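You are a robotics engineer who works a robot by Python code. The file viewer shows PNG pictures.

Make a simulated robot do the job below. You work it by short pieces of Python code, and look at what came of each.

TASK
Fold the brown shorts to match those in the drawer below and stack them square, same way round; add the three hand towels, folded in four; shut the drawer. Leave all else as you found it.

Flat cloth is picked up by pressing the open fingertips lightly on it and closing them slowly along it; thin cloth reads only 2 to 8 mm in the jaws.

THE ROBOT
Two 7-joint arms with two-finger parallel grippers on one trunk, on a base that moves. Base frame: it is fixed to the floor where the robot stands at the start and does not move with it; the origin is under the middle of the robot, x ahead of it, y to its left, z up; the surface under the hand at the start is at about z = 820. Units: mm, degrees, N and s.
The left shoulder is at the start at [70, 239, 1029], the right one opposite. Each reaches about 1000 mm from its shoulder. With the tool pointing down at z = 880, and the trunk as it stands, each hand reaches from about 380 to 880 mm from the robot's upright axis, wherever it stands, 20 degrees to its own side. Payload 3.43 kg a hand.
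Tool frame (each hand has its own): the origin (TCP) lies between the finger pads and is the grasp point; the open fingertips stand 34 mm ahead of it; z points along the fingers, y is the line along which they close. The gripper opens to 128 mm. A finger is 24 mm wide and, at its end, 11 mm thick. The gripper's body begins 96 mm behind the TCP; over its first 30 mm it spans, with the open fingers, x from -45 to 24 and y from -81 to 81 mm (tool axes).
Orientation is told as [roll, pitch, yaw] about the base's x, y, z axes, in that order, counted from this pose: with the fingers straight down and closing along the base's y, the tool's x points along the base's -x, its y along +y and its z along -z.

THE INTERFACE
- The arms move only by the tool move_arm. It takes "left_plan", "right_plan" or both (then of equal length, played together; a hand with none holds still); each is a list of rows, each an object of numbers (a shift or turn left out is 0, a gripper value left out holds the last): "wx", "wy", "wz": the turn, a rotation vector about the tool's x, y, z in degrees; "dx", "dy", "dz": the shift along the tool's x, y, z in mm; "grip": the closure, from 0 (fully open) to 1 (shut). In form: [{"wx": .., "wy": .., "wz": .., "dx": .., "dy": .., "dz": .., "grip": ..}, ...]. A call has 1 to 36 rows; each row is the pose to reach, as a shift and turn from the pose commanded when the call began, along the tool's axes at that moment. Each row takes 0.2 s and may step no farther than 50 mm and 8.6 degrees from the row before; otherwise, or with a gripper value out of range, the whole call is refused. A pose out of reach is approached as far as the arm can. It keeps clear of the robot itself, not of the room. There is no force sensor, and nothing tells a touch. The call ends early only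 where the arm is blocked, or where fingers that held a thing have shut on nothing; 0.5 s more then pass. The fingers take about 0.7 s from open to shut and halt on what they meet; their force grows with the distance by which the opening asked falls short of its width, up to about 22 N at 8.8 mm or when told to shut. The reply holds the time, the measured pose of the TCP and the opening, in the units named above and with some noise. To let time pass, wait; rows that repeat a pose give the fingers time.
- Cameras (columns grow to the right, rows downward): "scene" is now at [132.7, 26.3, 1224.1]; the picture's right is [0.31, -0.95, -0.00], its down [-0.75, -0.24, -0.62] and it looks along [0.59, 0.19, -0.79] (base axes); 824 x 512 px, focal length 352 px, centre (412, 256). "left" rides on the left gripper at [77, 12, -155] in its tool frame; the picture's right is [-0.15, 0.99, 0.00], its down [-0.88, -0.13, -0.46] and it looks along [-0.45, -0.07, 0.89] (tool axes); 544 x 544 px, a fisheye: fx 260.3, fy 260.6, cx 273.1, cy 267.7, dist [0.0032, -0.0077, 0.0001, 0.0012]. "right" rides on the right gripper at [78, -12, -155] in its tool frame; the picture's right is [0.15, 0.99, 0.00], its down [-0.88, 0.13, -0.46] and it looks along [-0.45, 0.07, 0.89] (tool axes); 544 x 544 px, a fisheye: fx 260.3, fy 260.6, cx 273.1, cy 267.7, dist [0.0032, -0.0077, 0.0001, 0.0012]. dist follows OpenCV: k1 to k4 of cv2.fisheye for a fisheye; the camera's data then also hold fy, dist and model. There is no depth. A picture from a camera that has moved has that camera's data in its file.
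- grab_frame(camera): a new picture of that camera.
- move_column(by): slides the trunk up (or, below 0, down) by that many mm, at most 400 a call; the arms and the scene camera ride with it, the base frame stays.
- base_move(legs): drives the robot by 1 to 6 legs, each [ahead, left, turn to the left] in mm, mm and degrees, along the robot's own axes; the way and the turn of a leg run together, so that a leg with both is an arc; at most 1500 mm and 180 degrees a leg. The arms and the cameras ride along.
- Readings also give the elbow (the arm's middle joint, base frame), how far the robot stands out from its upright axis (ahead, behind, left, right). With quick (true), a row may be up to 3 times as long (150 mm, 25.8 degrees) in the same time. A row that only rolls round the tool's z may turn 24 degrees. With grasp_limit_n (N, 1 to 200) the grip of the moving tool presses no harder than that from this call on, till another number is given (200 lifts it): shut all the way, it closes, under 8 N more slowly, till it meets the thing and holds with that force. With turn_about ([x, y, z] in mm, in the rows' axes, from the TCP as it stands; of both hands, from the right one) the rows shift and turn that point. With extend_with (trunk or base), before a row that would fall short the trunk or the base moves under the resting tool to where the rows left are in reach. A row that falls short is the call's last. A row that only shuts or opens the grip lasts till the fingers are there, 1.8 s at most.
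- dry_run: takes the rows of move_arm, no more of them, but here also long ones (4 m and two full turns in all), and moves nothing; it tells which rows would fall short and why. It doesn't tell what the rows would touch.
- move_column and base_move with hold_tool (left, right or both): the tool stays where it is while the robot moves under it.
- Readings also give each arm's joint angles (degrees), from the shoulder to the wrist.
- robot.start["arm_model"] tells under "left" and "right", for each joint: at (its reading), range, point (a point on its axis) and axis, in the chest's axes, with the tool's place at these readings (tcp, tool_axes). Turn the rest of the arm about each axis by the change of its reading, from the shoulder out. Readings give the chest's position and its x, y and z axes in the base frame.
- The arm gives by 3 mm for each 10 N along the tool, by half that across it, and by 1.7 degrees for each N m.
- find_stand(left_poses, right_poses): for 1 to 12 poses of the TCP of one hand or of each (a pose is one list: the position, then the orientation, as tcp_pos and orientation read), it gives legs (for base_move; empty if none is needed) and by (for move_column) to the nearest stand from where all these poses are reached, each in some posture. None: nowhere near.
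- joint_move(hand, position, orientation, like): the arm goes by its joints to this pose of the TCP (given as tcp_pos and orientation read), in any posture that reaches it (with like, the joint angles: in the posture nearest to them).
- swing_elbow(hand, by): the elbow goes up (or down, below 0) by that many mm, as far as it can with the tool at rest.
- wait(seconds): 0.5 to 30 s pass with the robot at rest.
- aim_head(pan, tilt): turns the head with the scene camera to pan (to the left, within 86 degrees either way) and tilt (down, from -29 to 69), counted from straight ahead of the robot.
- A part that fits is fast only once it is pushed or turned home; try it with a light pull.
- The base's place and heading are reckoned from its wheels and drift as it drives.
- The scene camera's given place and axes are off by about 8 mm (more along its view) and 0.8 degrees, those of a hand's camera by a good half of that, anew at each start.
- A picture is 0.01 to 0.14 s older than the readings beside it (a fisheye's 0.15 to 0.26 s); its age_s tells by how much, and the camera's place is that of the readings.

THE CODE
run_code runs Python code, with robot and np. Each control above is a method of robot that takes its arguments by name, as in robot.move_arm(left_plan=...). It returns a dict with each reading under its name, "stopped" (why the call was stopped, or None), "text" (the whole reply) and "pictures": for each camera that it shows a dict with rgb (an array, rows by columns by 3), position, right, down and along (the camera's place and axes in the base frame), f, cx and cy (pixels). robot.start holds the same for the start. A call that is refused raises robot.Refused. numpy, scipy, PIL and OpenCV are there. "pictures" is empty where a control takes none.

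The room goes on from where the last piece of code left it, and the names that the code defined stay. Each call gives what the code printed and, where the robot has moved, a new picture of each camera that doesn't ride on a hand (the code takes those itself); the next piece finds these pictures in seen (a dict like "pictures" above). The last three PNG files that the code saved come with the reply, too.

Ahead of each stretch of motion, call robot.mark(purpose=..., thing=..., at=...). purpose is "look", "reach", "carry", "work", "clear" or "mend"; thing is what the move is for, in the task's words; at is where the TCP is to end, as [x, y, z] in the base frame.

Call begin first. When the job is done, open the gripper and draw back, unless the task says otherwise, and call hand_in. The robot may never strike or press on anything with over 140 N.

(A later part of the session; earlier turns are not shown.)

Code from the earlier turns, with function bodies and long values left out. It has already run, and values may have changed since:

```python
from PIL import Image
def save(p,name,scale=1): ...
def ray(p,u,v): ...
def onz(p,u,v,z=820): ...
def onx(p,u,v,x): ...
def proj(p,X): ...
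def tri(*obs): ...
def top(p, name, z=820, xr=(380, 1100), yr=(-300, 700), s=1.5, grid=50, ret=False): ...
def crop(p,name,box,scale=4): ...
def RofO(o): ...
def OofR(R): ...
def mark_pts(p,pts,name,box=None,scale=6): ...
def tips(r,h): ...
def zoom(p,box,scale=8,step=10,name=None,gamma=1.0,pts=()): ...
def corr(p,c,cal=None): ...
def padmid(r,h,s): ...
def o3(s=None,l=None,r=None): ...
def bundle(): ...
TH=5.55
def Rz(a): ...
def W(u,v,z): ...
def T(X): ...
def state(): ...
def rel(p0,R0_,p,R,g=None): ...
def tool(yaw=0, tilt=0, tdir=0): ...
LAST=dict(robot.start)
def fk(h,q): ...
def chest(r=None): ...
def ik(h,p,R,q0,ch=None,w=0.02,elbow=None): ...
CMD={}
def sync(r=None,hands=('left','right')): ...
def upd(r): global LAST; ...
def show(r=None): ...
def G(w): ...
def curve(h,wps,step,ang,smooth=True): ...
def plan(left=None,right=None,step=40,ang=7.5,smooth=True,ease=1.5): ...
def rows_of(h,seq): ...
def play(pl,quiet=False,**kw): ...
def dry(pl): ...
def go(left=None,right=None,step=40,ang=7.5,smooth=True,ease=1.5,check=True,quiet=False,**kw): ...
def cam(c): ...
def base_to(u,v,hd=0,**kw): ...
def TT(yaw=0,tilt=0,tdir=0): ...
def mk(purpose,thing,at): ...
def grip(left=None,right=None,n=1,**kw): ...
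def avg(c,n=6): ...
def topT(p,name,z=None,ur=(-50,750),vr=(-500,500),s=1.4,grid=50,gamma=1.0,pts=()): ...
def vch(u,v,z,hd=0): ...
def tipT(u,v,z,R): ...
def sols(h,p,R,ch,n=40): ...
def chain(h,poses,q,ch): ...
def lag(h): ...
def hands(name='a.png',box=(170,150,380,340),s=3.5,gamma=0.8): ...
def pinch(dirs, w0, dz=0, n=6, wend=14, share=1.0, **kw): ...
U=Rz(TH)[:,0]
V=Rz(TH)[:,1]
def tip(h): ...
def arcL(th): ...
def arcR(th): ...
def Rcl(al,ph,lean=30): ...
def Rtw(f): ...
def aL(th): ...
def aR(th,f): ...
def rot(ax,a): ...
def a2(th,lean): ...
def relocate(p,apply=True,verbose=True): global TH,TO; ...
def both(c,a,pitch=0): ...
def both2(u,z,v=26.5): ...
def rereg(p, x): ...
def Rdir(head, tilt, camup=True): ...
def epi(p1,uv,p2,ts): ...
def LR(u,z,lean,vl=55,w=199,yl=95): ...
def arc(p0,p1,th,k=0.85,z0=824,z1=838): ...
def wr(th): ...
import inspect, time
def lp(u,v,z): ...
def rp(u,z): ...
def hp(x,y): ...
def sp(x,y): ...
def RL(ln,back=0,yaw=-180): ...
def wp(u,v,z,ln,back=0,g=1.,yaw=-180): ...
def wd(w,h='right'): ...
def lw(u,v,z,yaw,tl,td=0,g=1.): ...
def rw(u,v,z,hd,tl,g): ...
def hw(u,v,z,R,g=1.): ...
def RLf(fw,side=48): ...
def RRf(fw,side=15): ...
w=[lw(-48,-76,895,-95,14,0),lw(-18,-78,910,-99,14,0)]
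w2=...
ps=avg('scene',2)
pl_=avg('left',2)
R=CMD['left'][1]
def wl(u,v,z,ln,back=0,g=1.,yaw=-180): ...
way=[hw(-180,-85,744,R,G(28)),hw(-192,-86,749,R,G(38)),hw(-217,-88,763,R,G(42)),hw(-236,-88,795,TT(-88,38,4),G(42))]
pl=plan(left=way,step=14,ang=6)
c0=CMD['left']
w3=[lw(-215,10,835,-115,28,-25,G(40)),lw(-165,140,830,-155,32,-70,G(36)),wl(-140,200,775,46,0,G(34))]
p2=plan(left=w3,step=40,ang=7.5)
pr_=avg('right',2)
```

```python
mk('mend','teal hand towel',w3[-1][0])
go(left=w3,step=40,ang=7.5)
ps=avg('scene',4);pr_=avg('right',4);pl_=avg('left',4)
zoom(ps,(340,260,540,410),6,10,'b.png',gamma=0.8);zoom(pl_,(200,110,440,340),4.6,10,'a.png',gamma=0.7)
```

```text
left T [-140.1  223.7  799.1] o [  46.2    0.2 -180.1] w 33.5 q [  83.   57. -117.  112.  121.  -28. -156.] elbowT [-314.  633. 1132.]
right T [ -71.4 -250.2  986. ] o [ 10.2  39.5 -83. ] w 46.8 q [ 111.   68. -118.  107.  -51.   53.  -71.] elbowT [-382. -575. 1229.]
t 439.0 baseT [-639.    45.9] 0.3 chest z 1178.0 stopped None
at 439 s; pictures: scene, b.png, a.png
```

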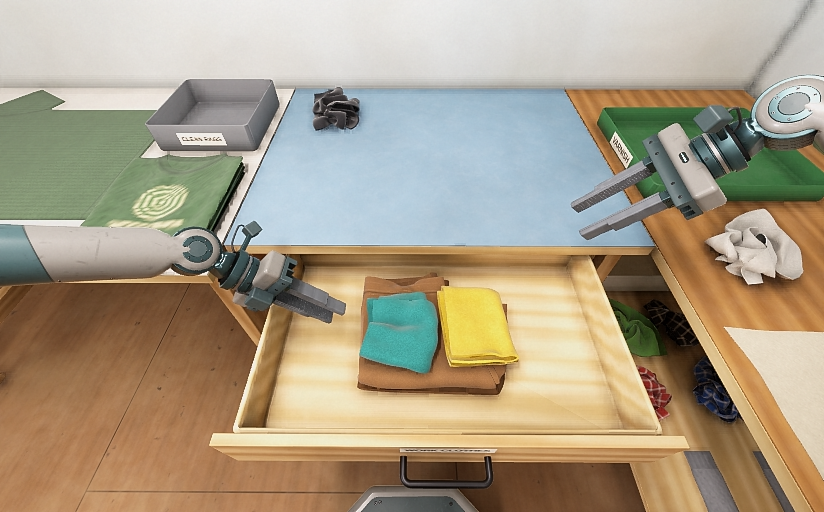

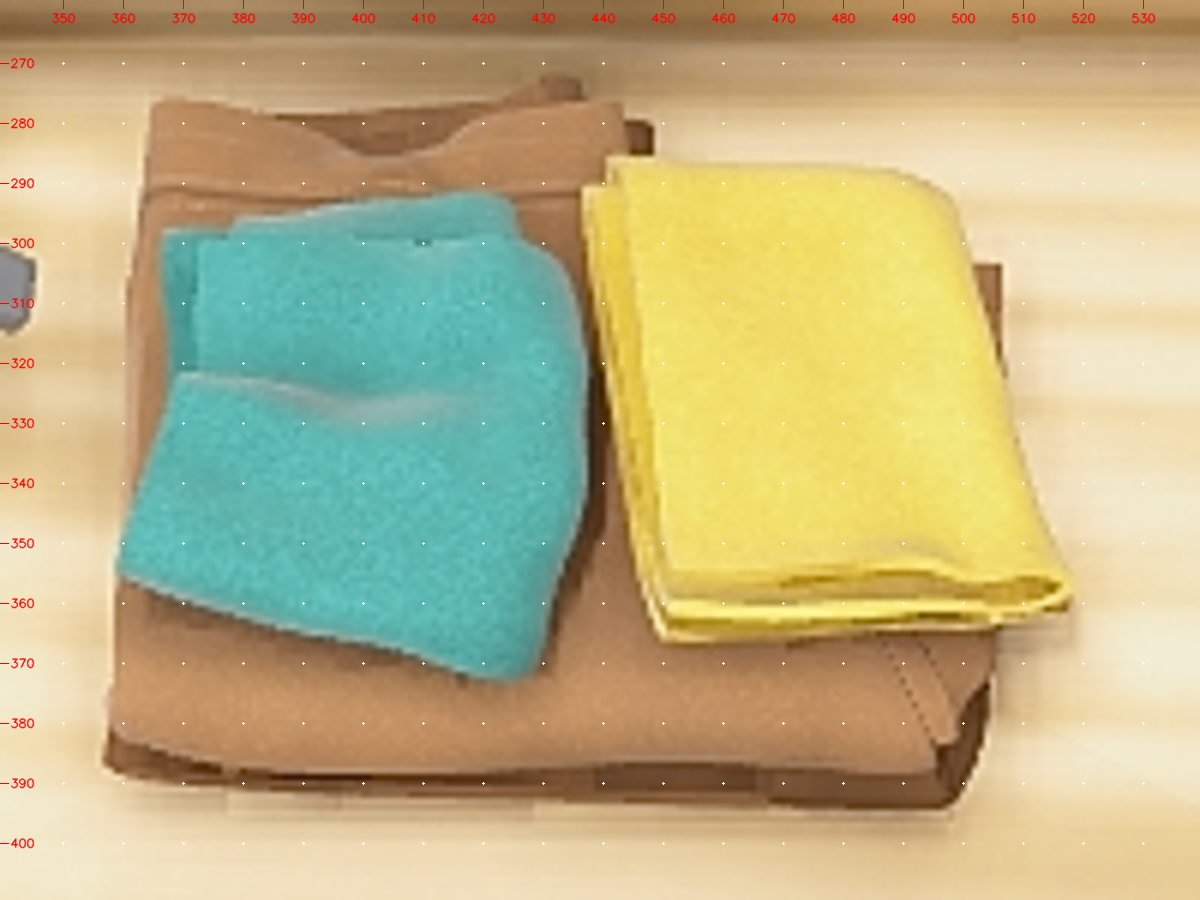

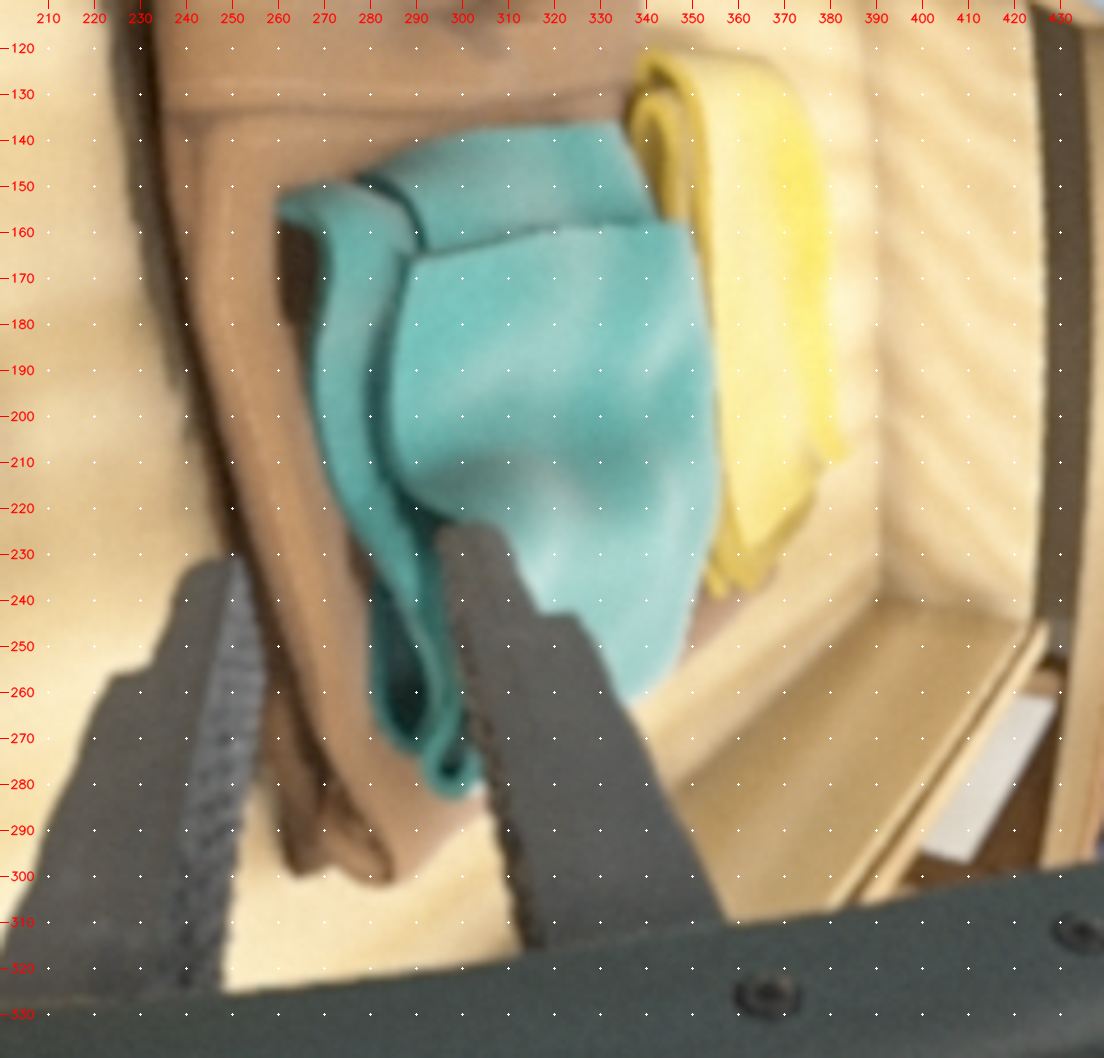

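```python
for nm,ob in [('top tube',[(ps,359,354.5),(pl_,299,282),(pr_,210,97)]),('ridge L',[(ps,369,322),(pr_,234,104)]),('top corner',[(ps,372.5,299.5),(pl_,290,165)]),('inner top corner',[(ps,378.5,296),(pl_,277,149)]),('inner bot corner',[(ps,366.5,298),(pl_,260,153)]),('spine near',[(ps,425,373),(pr_,180,143)]),('yel near L',[(ps,451,355.5),(pl_,361,233)]),('yel far L',[(ps,441,285.5),(pl_,341,121)]),('yel near R',[(ps,518,357),(pr_,170,231)])]:
    X,e=tri(*ob);print(nm,T(X),e)
for q in [(288,271),(280,250),(293,268),(284,200),(297,222)]:
    o,d=ray(pl_,*q);o=T(o);d=Rz(TH).T@d;print(q,[(o+d*(v-o[1])/d[1]).round() for v in(140,152)])
zoom(pr_,(165,80,285,185),9,10,'a.png',gamma=0.7)
```

```text
top tube [-210.2  151.9  750. ] [3.4, 1.2, 3.4]
ridge L [-150.2  136.6  757.5] [1.0, 1.0]
top corner [-88.5 136.1 744.9] [0.0, 0.0]
inner top corner [-69.4 127.4 725. ] [2.7, 2.7]
inner bot corner [-72.  152.8 724.1] [0.8, 0.8]
spine near [-238.2   28.2  726.9] [1.8, 1.8]
yel near L [-212.9  -21.4  740.7] [2.2, 2.2]
yel far L [-39.8 -12.  725. ] [1.9, 1.9]
yel near R [-205.8 -154.6  724.1] [0.1, 0.1]
(288, 271) [array([-209.,  140.,  726.]), array([-200.,  152.,  737.])]
(280, 250) [array([-183.,  140.,  717.]), array([-176.,  152.,  730.])]
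(293, 268) [array([-203.,  140.,  734.]), array([-194.,  152.,  745.])]
(284, 200) [array([-124.,  140.,  734.]), array([-120.,  152.,  745.])]
(297, 222) [array([-146.,  140.,  748.]), array([-141.,  152.,  758.])]
at 439 s; pictures: a.png
```

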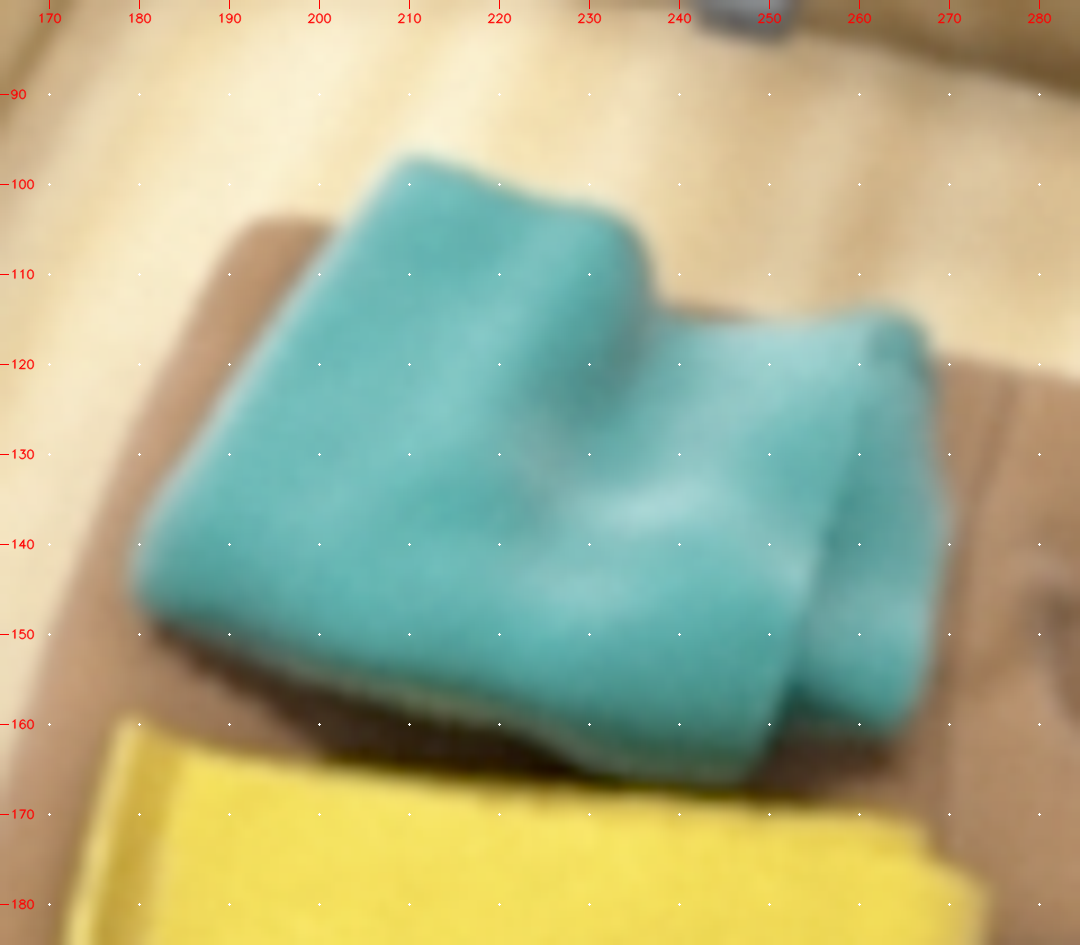

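```python
w=[wl(-150,186,768,52,0,G(64))]
go(left=w,step=15,ang=5)
pl_=avg('left',6)
zoom(pl_,(220,130,380,330),5.6,10,'a.png',gamma=0.6)
```

```text
left T [-150.3  212.   788.8] o [  52.1   -0.1 -179.8] w 64.5 q [  72.   58. -106.  112.  124.  -29. -163.] elbowT [-334.  640. 1090.]
right T [ -71.4 -250.3  986. ] o [ 10.2  39.5 -83. ] w 46.8 q [ 111.   68. -118.  107.  -51.   53.  -71.] elbowT [-383. -575. 1228.]
t 440.2 baseT [-639.    45.9] 0.3 chest z 1176.8 stopped None
at 440 s; pictures: scene, a.png
```

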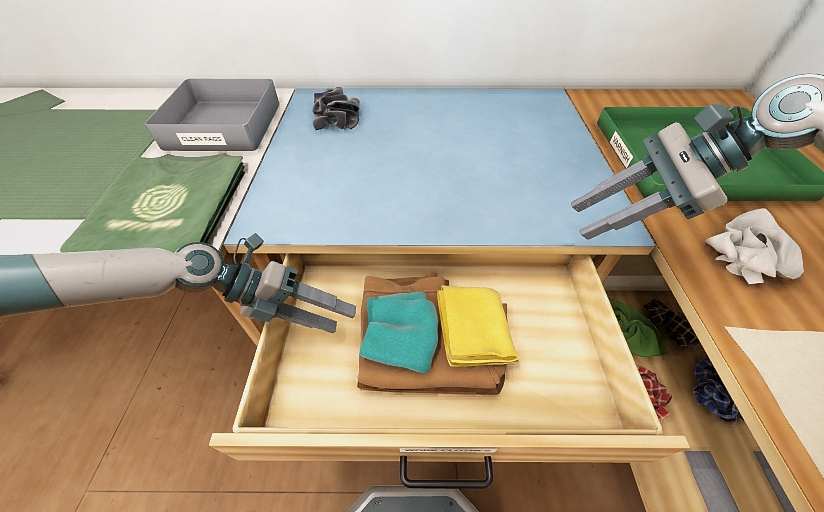

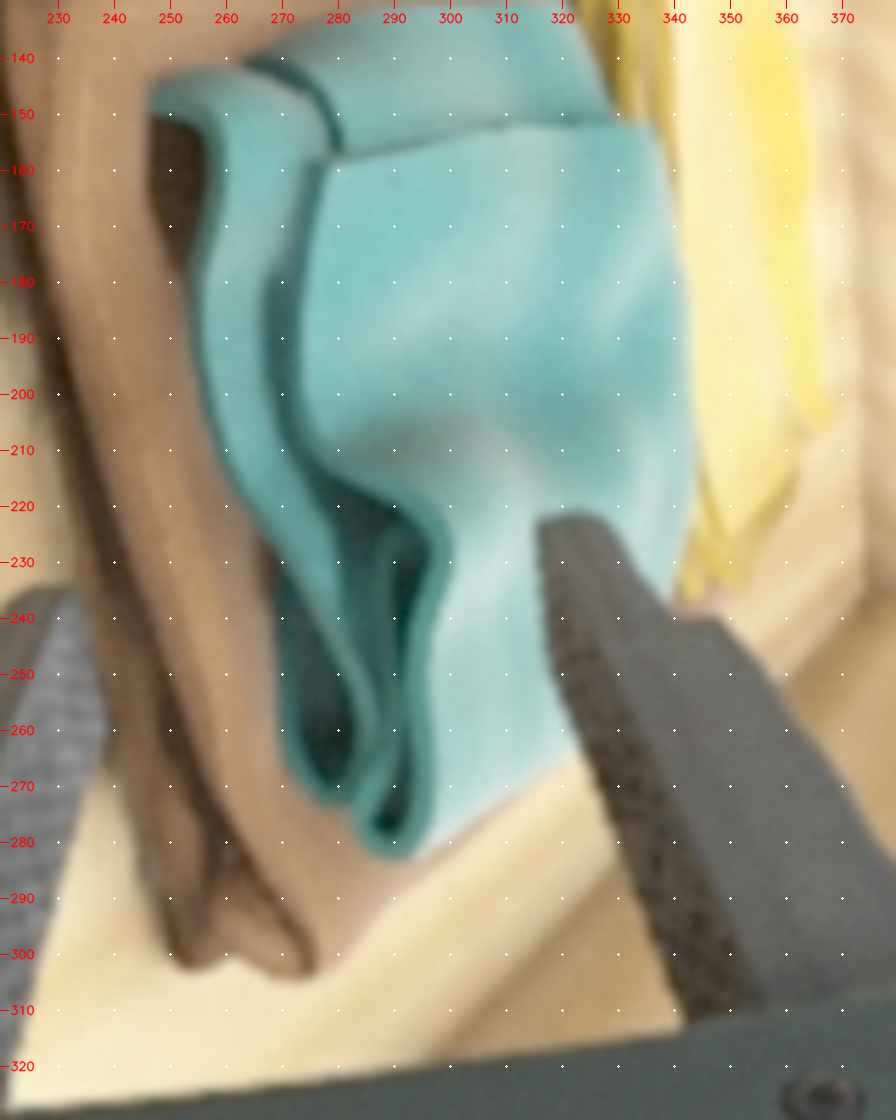

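```python
a=np.radians(57);up=np.array([-np.cos(a),np.sin(a)]);ax=np.array([-np.sin(a),-np.cos(a)])
pe=np.array([113,728.]);c=pe+19*up
w=[wl(-152,*(c-48*ax),57,0,G(38)),wl(-152,*c,57,0,G(38))]
print(c,dry(plan(left=w,step=14)))
mk('mend','teal hand towel',w[-1][0])
go(left=w[:1],step=14,ang=5,quiet=True)
p0=avg('left',3)
pts=[W(-152+du,*(pe-k*ax)) for du in(-12,12) for k in(0,15,30)]
zoom(p0,(220,150,360,320),6,10,'a.png',gamma=0.6,pts=pts)
```

```text
[102.7 743.9] True
at 442 s; pictures: scene, a.png
```

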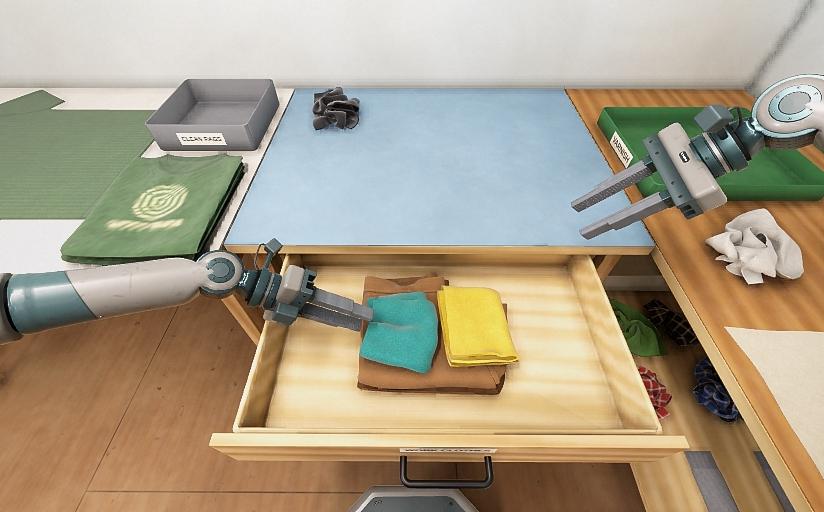

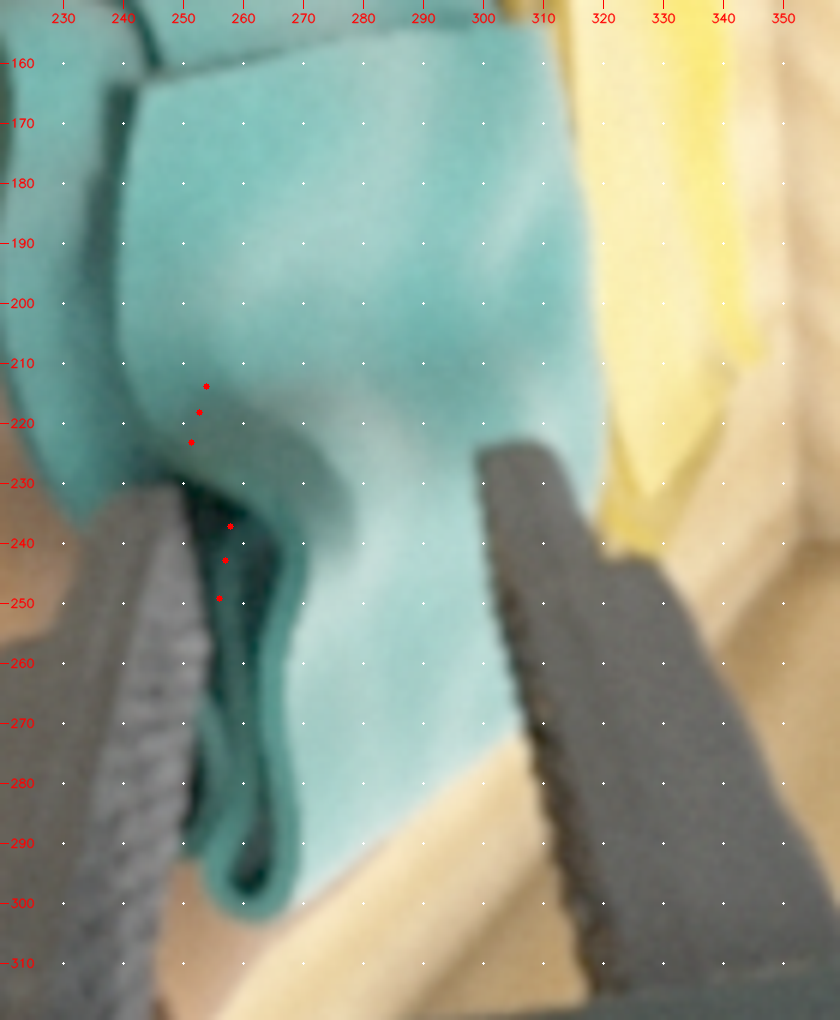

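```python
w=[wl(-156,*(np.array(p)+19*up),57,0,G(38)) for p in [(144,744),(137,736.5),(112,722.5)]]
go(left=w,step=10,ang=5,quiet=True)
print(lag('left'))
p0=avg('left',3)
zoom(p0,(200,150,360,320),6,10,'a.png',gamma=0.6)
```

```text
[-0.3 -0.5  0.1]
at 444 s; pictures: scene, a.png
```

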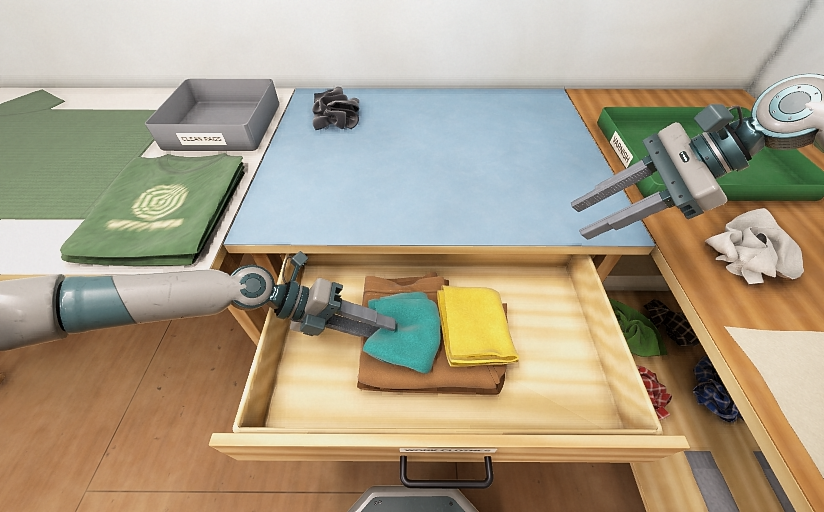

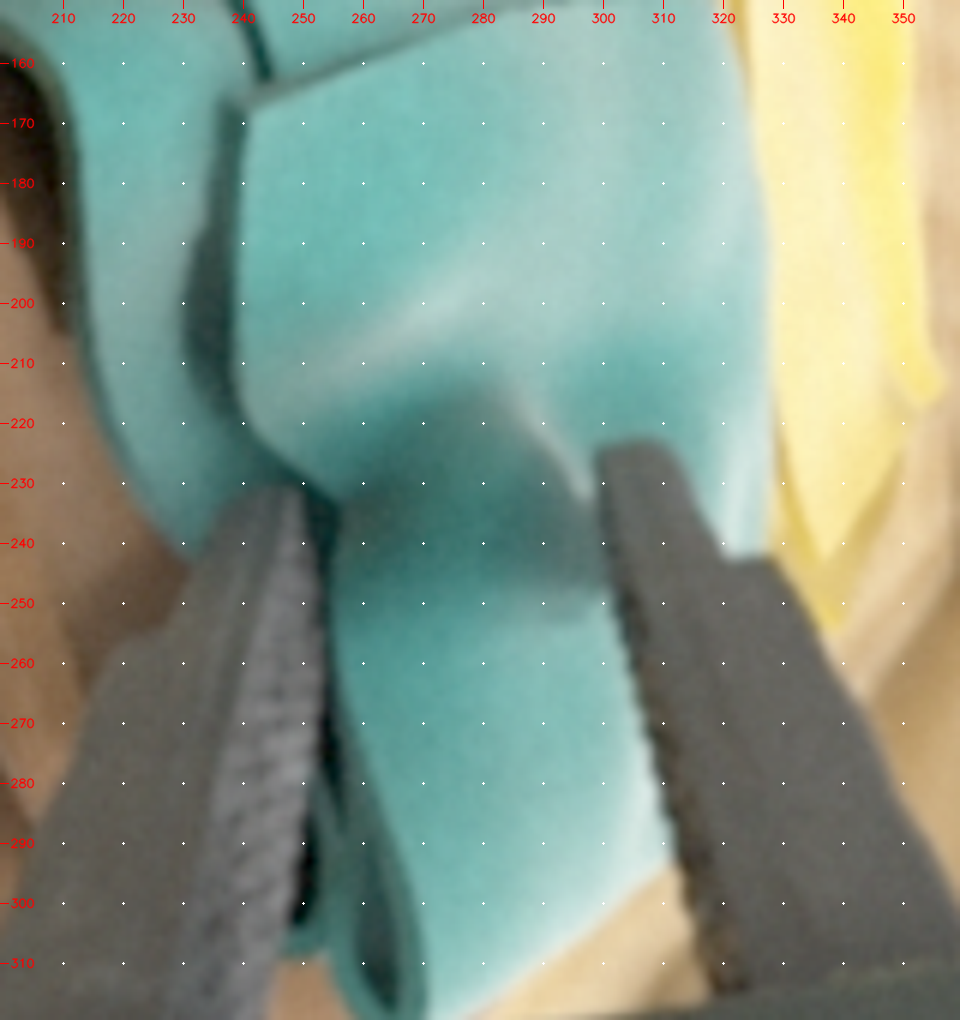

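```python
Rg=CMD['left'][1];d=Rg[:,1]*(1 if Rg[2,1]<0 else -1)
pinch({'left':d},38,n=4,wend=15,share=0.8)
print(LAST['left_grip_width'],lag('left'))
p0=avg('left',2)
t0=T(CMD['left'][0]+CMD['left'][1][:,2]*34);print(t0)
go(left=[wl(t0[0],t0[1]-3,t0[2]+22,54),wl(t0[0],t0[1]-22,t0[2]+55,44)],step=14,ang=5)
p1=avg('left',2);ps=avg('scene',2);pr_=avg('right',2)
Image.fromarray(np.hstack([zoom(p0,(170,130,370,330),4.3,0,gamma=0.6),zoom(p1,(170,130,370,330),4.3,0,gamma=0.6)])).save('a.png')
zoom(ps,(320,260,520,410),5,10,'b.png',gamma=0.8)
```

```text
12.7 [-0.6 -1.1  0.3]
[-156.   108.8  727.4]
left T [-155.9  109.4  806.7] o [  44.    -0.2 -180.2] w 12.7 q [  80.   45. -112.  118.   88.  -27. -115.] elbowT [-250.  572. 1110.]
right T [ -71.5 -250.7  985.9] o [ 10.2  39.5 -83. ] w 46.8 q [ 111.   68. -118.  108.  -51.   53.  -71.] elbowT [-383. -576. 1228.]
t 449.0 baseT [-639.    45.9] 0.3 chest z 1177.0 stopped None
at 449 s; pictures: scene, a.png, b.png
```

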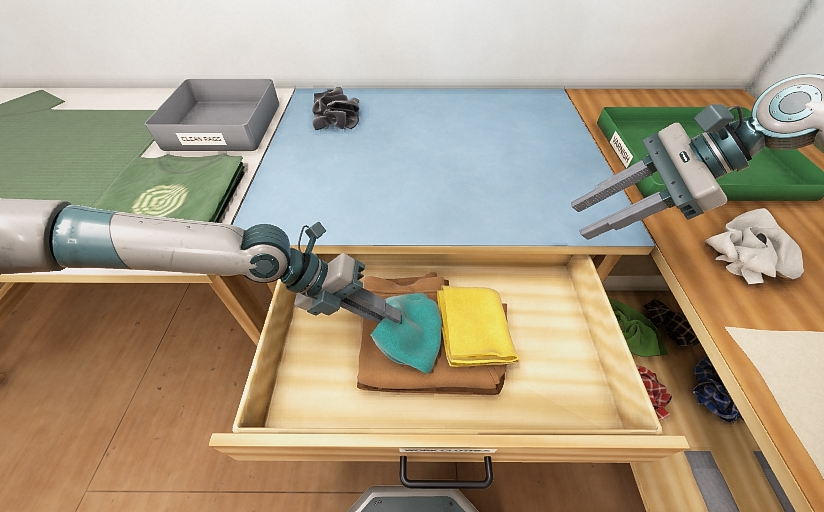

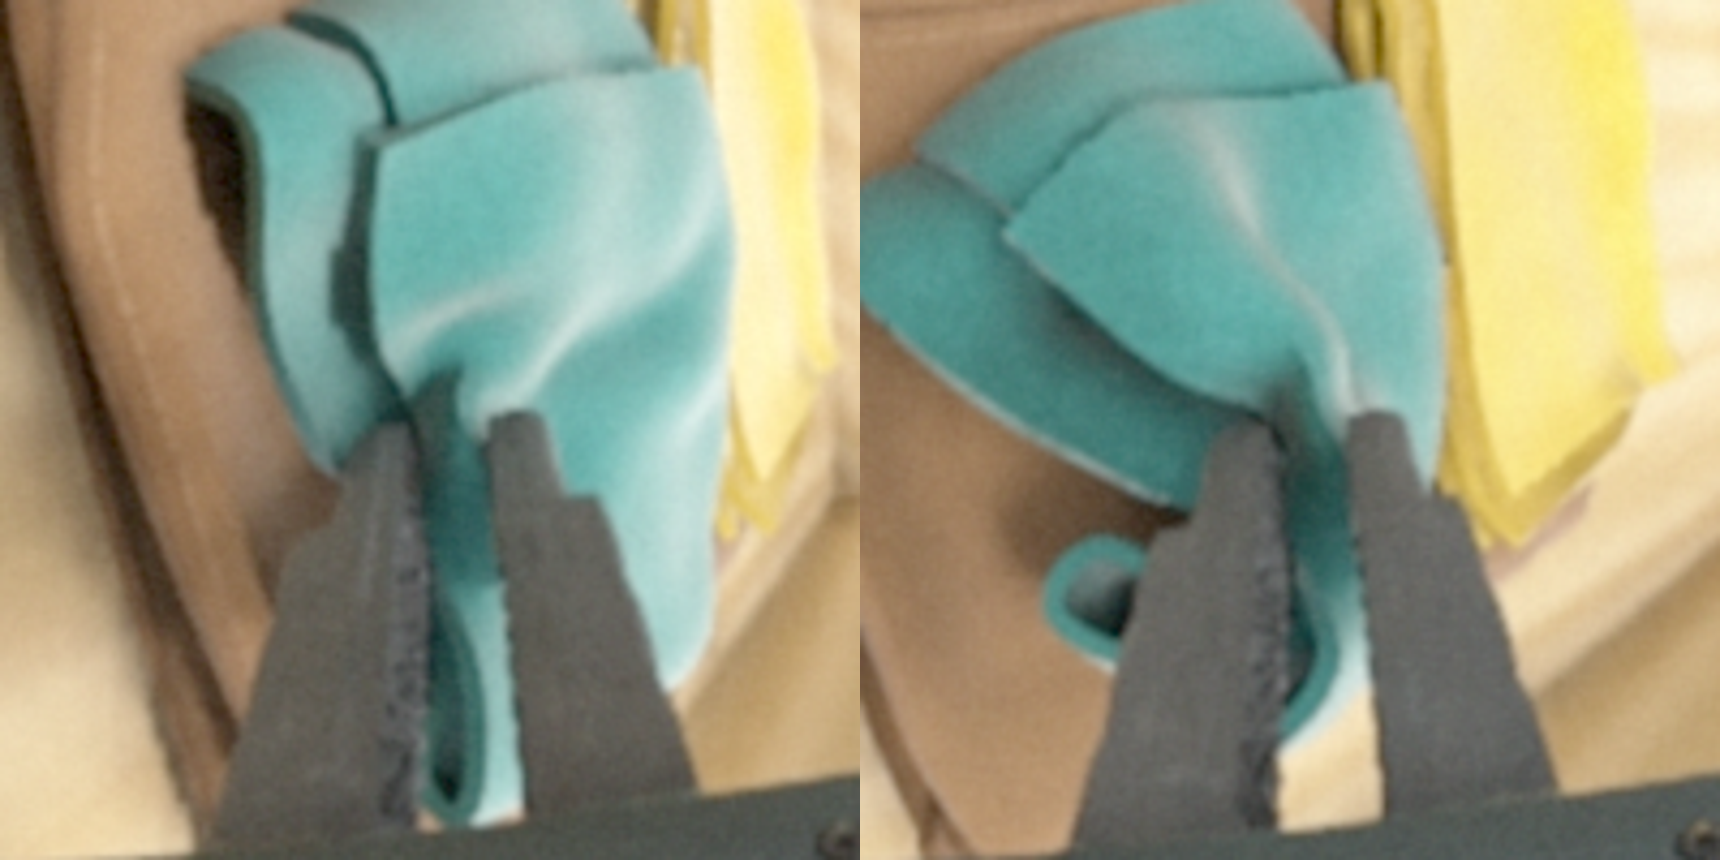

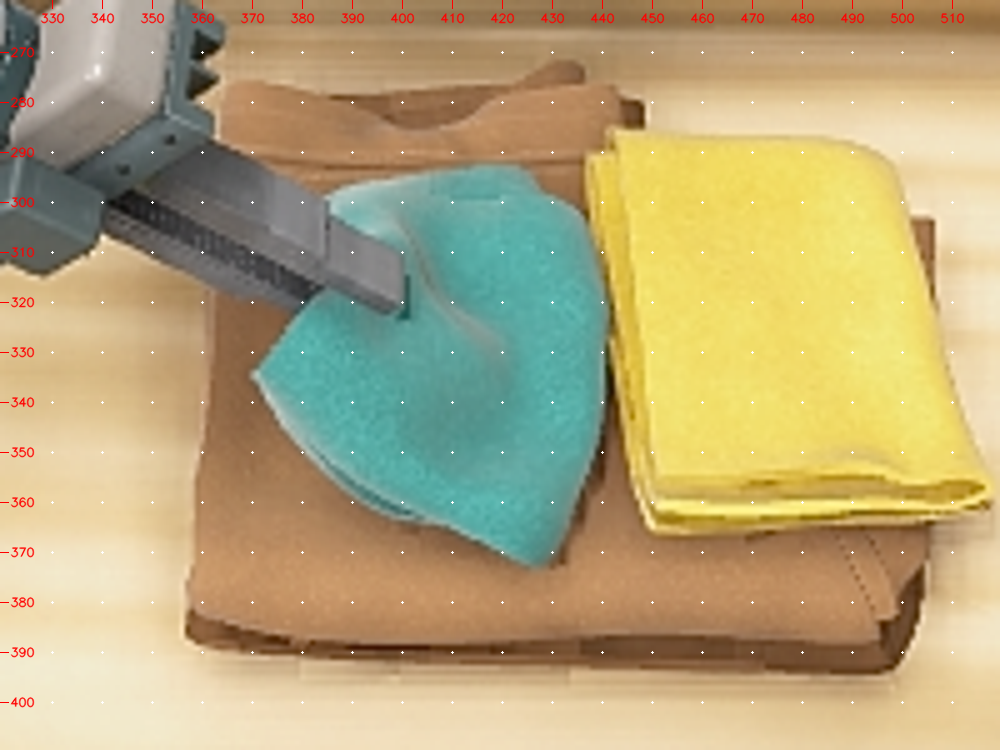

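```python
w=[wl(-152,72,860,30),wl(-145,72,950,16,-5),wl(-125,85,1040,8,-12,1.,-170)]
mk('mend','teal hand towel',w[-1][0])
go(left=w,step=25,ang=6,ease=2)
time.sleep(2)
pl_=cam('left');ps=cam('scene');pr_=cam('right')
zoom(ps,(290,130,540,410),4,20,'b.png',gamma=0.8)
Image.fromarray(np.hstack([zoom(pl_,(150,100,400,350),3.6,0,gamma=0.7),zoom(pr_,(130,0,380,250),3.6,20,gamma=0.7)])).save('a.png')
```

```text
left T [-133.1   88.4 1073.4] o [  10.2   10.4 -168.2] w 11.7 q [ 120.   26. -104.  122.  100.  -69.  -76.] elbowT [-219.  453. 1370.]
right T [ -71.4 -250.8  985.8] o [ 10.2  39.6 -83. ] w 46.8 q [ 111.   68. -118.  108.  -51.   53.  -71.] elbowT [-383. -576. 1228.]
t 452.7 baseT [-639.    45.9] 0.3 chest z 1176.4 stopped None
at 457 s; pictures: scene, b.png, a.png
```

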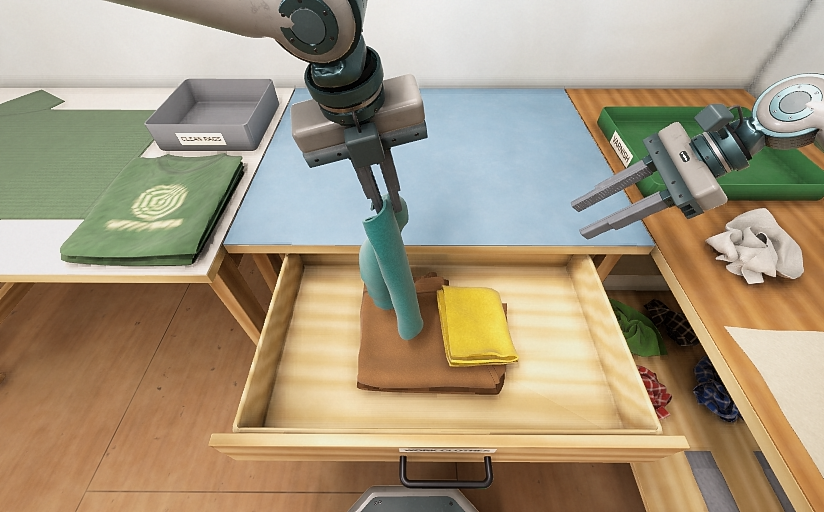

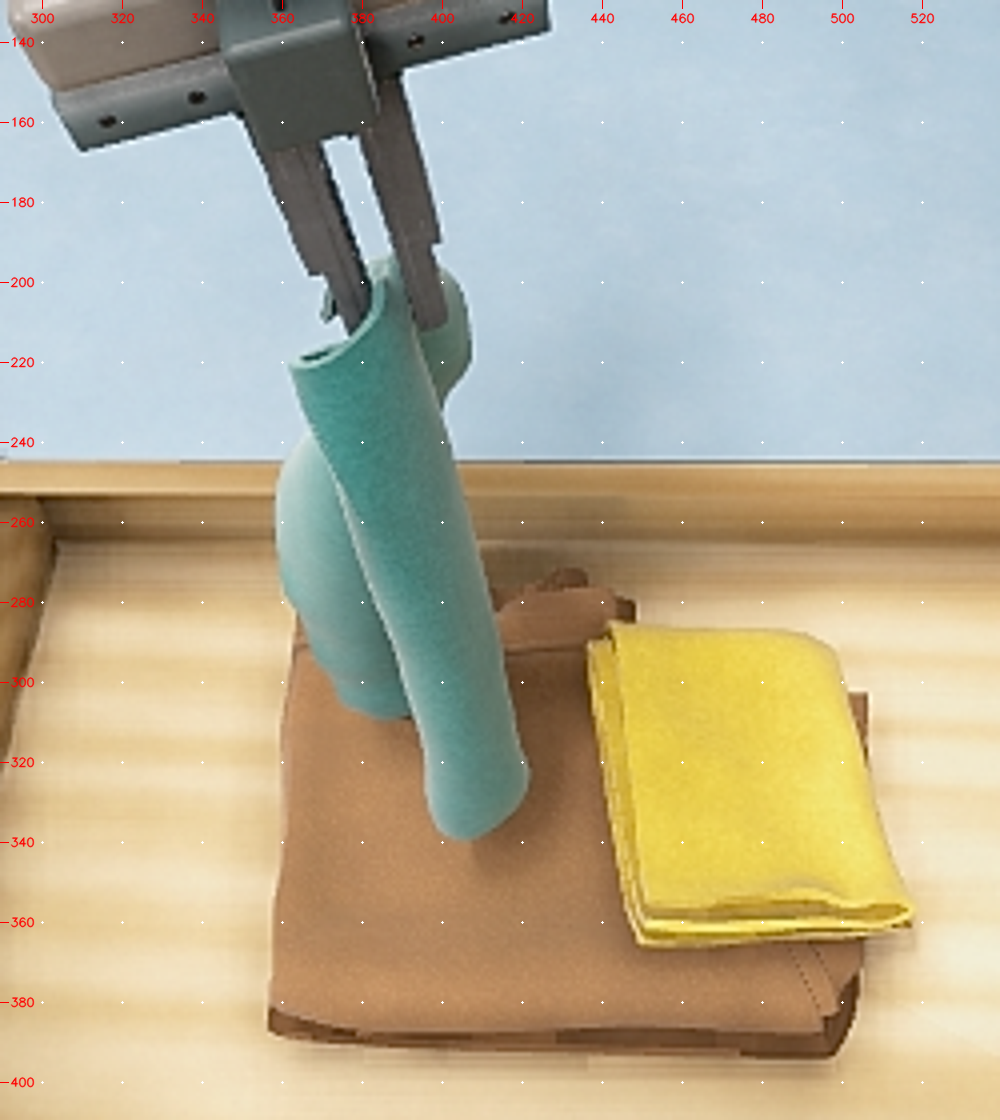

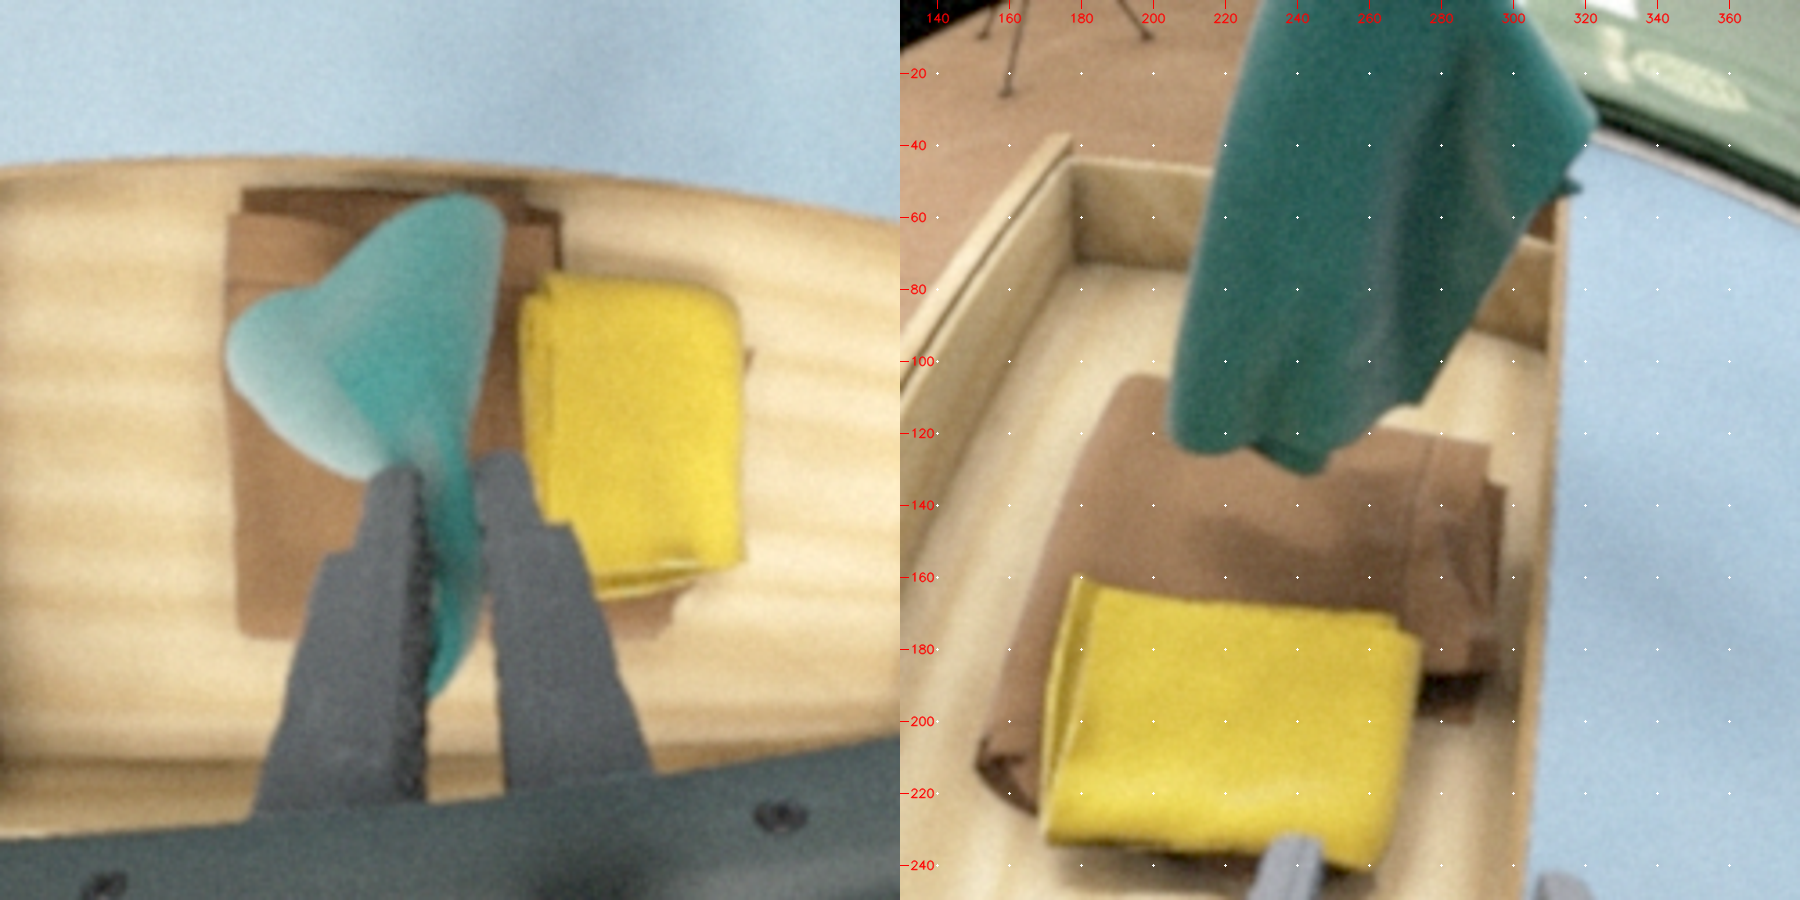

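```python
pl_=avg('left',4);ps=avg('scene',4);pr_=avg('right',4)
for nm,ob in [('fold bottom',[(ps,405,338),(pr_,212,124)]),('low',[(ps,385,309),(pr_,246,131)]),('c2',[(ps,385,309),(pr_,273,112)]),('c2b',[(ps,374,304),(pr_,273,112)]),('far lobe',[(pl_,280,155),(pr_,322,33)]),('top c',[(ps,370,208),(pr_,318,52)])]:
    X,e=tri(*ob);print(nm,T(X),e)
for q in [(246,131),(273,112),(318,52)]:
    o,d=ray(pr_,*q);o=T(o);d=Rz(TH).T@d;P=[(o+d*(v-o[1])/d[1]) for v in(40,70,100,130)];print(q,[p.round() for p in P],[proj(ps,W(*p)).round() for p in P])
zoom(pr_,(190,0,340,150),7,10,'a.png',gamma=0.6)
zoom(ps,(345,185,435,350),6.5,10,'b.png',gamma=0.8)
```

```text
fold bottom [-181.7   65.4  756. ] [1.8, 1.8]
low [-106.2  104.7  720.6] [8.6, 8.6]
c2 [-87.6 118.6 750.9] [26.5, 26.5]
c2b [-78.1 140.2 738.4] [17.0, 17.0]
far lobe [-49.6  76.9 997.4] [1.1, 1.1]
top c [-30.3 124.8 943.6] [5.4, 5.4]
(246, 131) [array([-112.,   40.,  784.]), array([-112.,   70.,  750.]), array([-112.,  100.,  717.]), array([-112.,  130.,  683.])] [array([418., 298.]), array([403., 307.]), array([389., 316.]), array([377., 324.])]
(273, 112) [array([-76.,  40., 847.]), array([-73.,  70., 819.]), array([-70., 100., 791.]), array([-67., 130., 763.])] [array([418., 265.]), array([403., 272.]), array([388., 279.]), array([375., 286.])]
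(318, 52) [array([-49.,  40., 983.]), array([-43.,  70., 967.]), array([-38., 100., 952.]), array([-32., 130., 936.])] [array([419., 201.]), array([401., 206.]), array([384., 211.]), array([368., 215.])]
at 457 s; pictures: a.png, b.png
```

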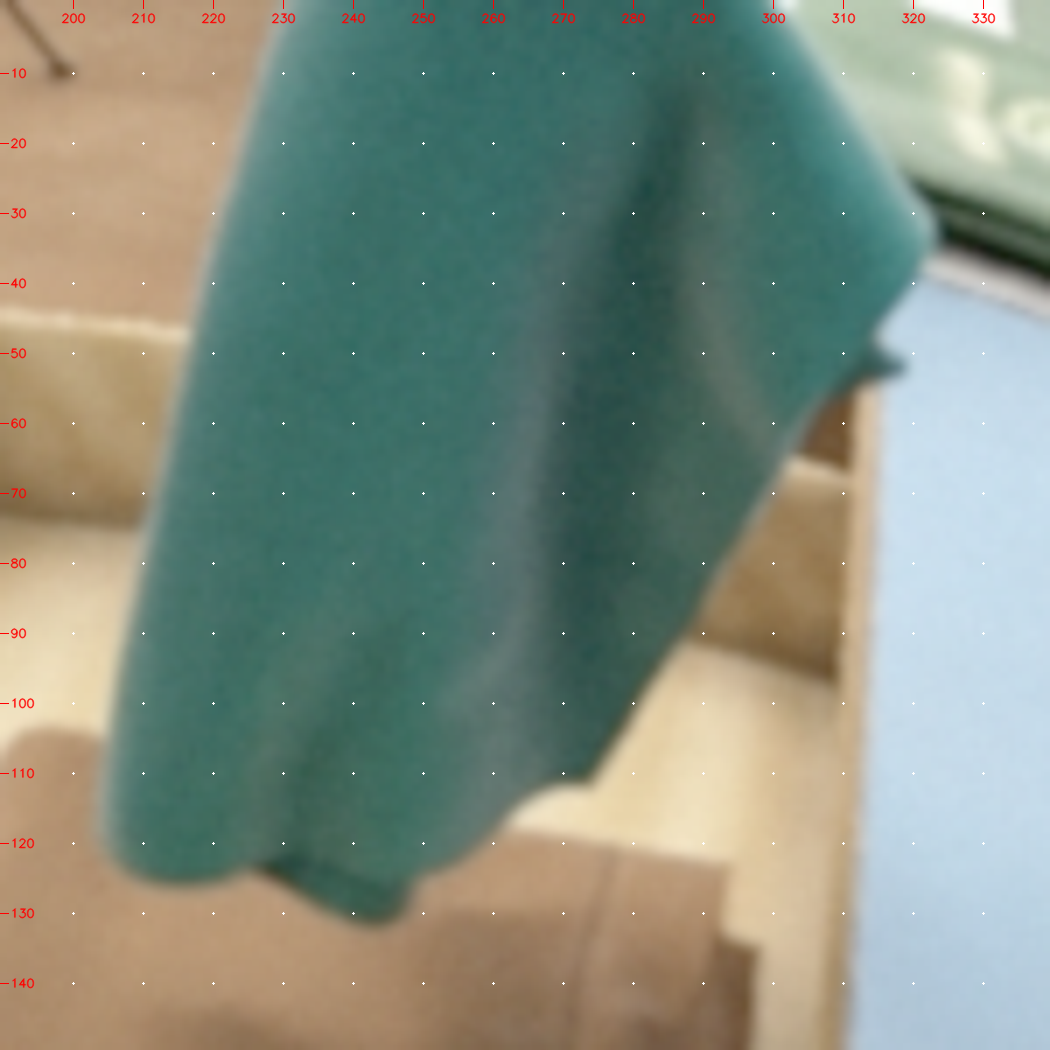

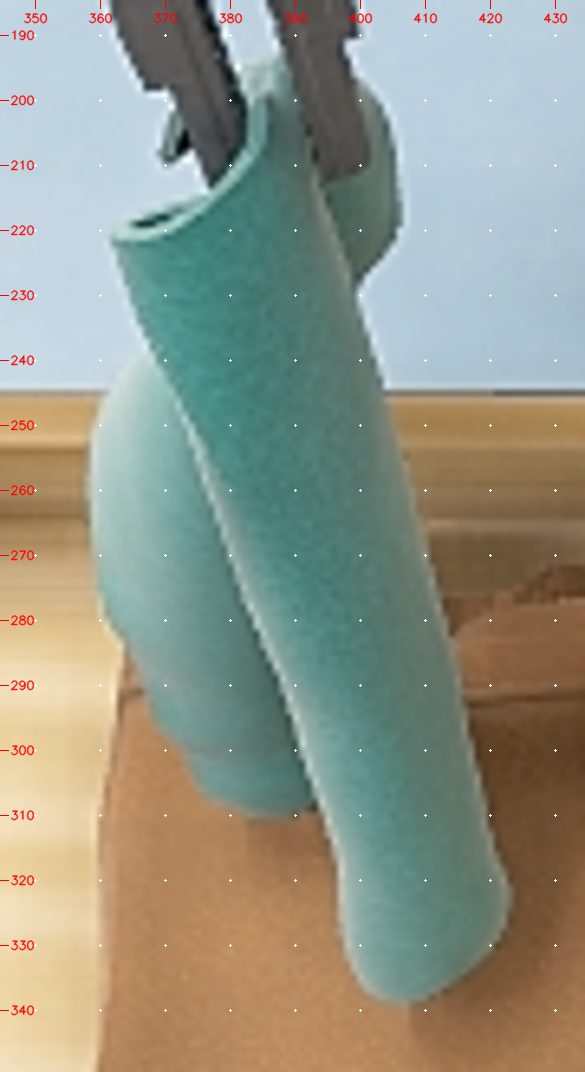

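```python
Lw=[lw(-95,70,1130,-200,16,0),lw(-60,60,1215,-245,22,-15)]
Rw=[hw(-55,-200,965,Rdir(95,58),G(44)),hw(-25,-150,985,Rdir(105,76),G(36))]
print([wd(w,'left') for w in Lw],[wd(w) for w in Rw])
mk('mend','teal hand towel',Rw[-1][0])
go(left=Lw,right=Rw,step=26,ang=5.5,ease=2.5)
time.sleep(3)
pl_=cam('left');ps=cam('scene');pr_=cam('right')
zoom(ps,(320,20,540,320),3.6,20,'b.png',gamma=0.8)
Image.fromarray(np.hstack([zoom(pl_,(150,70,400,350),3.6,20,gamma=0.7),zoom(pr_,(150,20,400,300),3.6,20,gamma=0.6)])).save('a.png')
```

```text
[493, 530] [590, 663]
left T [ -73.3   63.  1247.2] o [-17.2  13.9 113. ] w 11.7 q [ 126.   21.  -90.  102.  105.  -86. -163.] elbowT [-235.  415. 1421.]
right T [ -17.4 -182.   993.4] o [  0.3  75.9 -74.7] w 37.7 q [  85.   52. -102.   75.  -10.   78. -104.] elbowT [-271. -503. 1146.]
t 460.9 baseT [-639.    45.9] 0.3 chest z 1177.1 stopped None
at 466 s; pictures: scene, b.png, a.png
```

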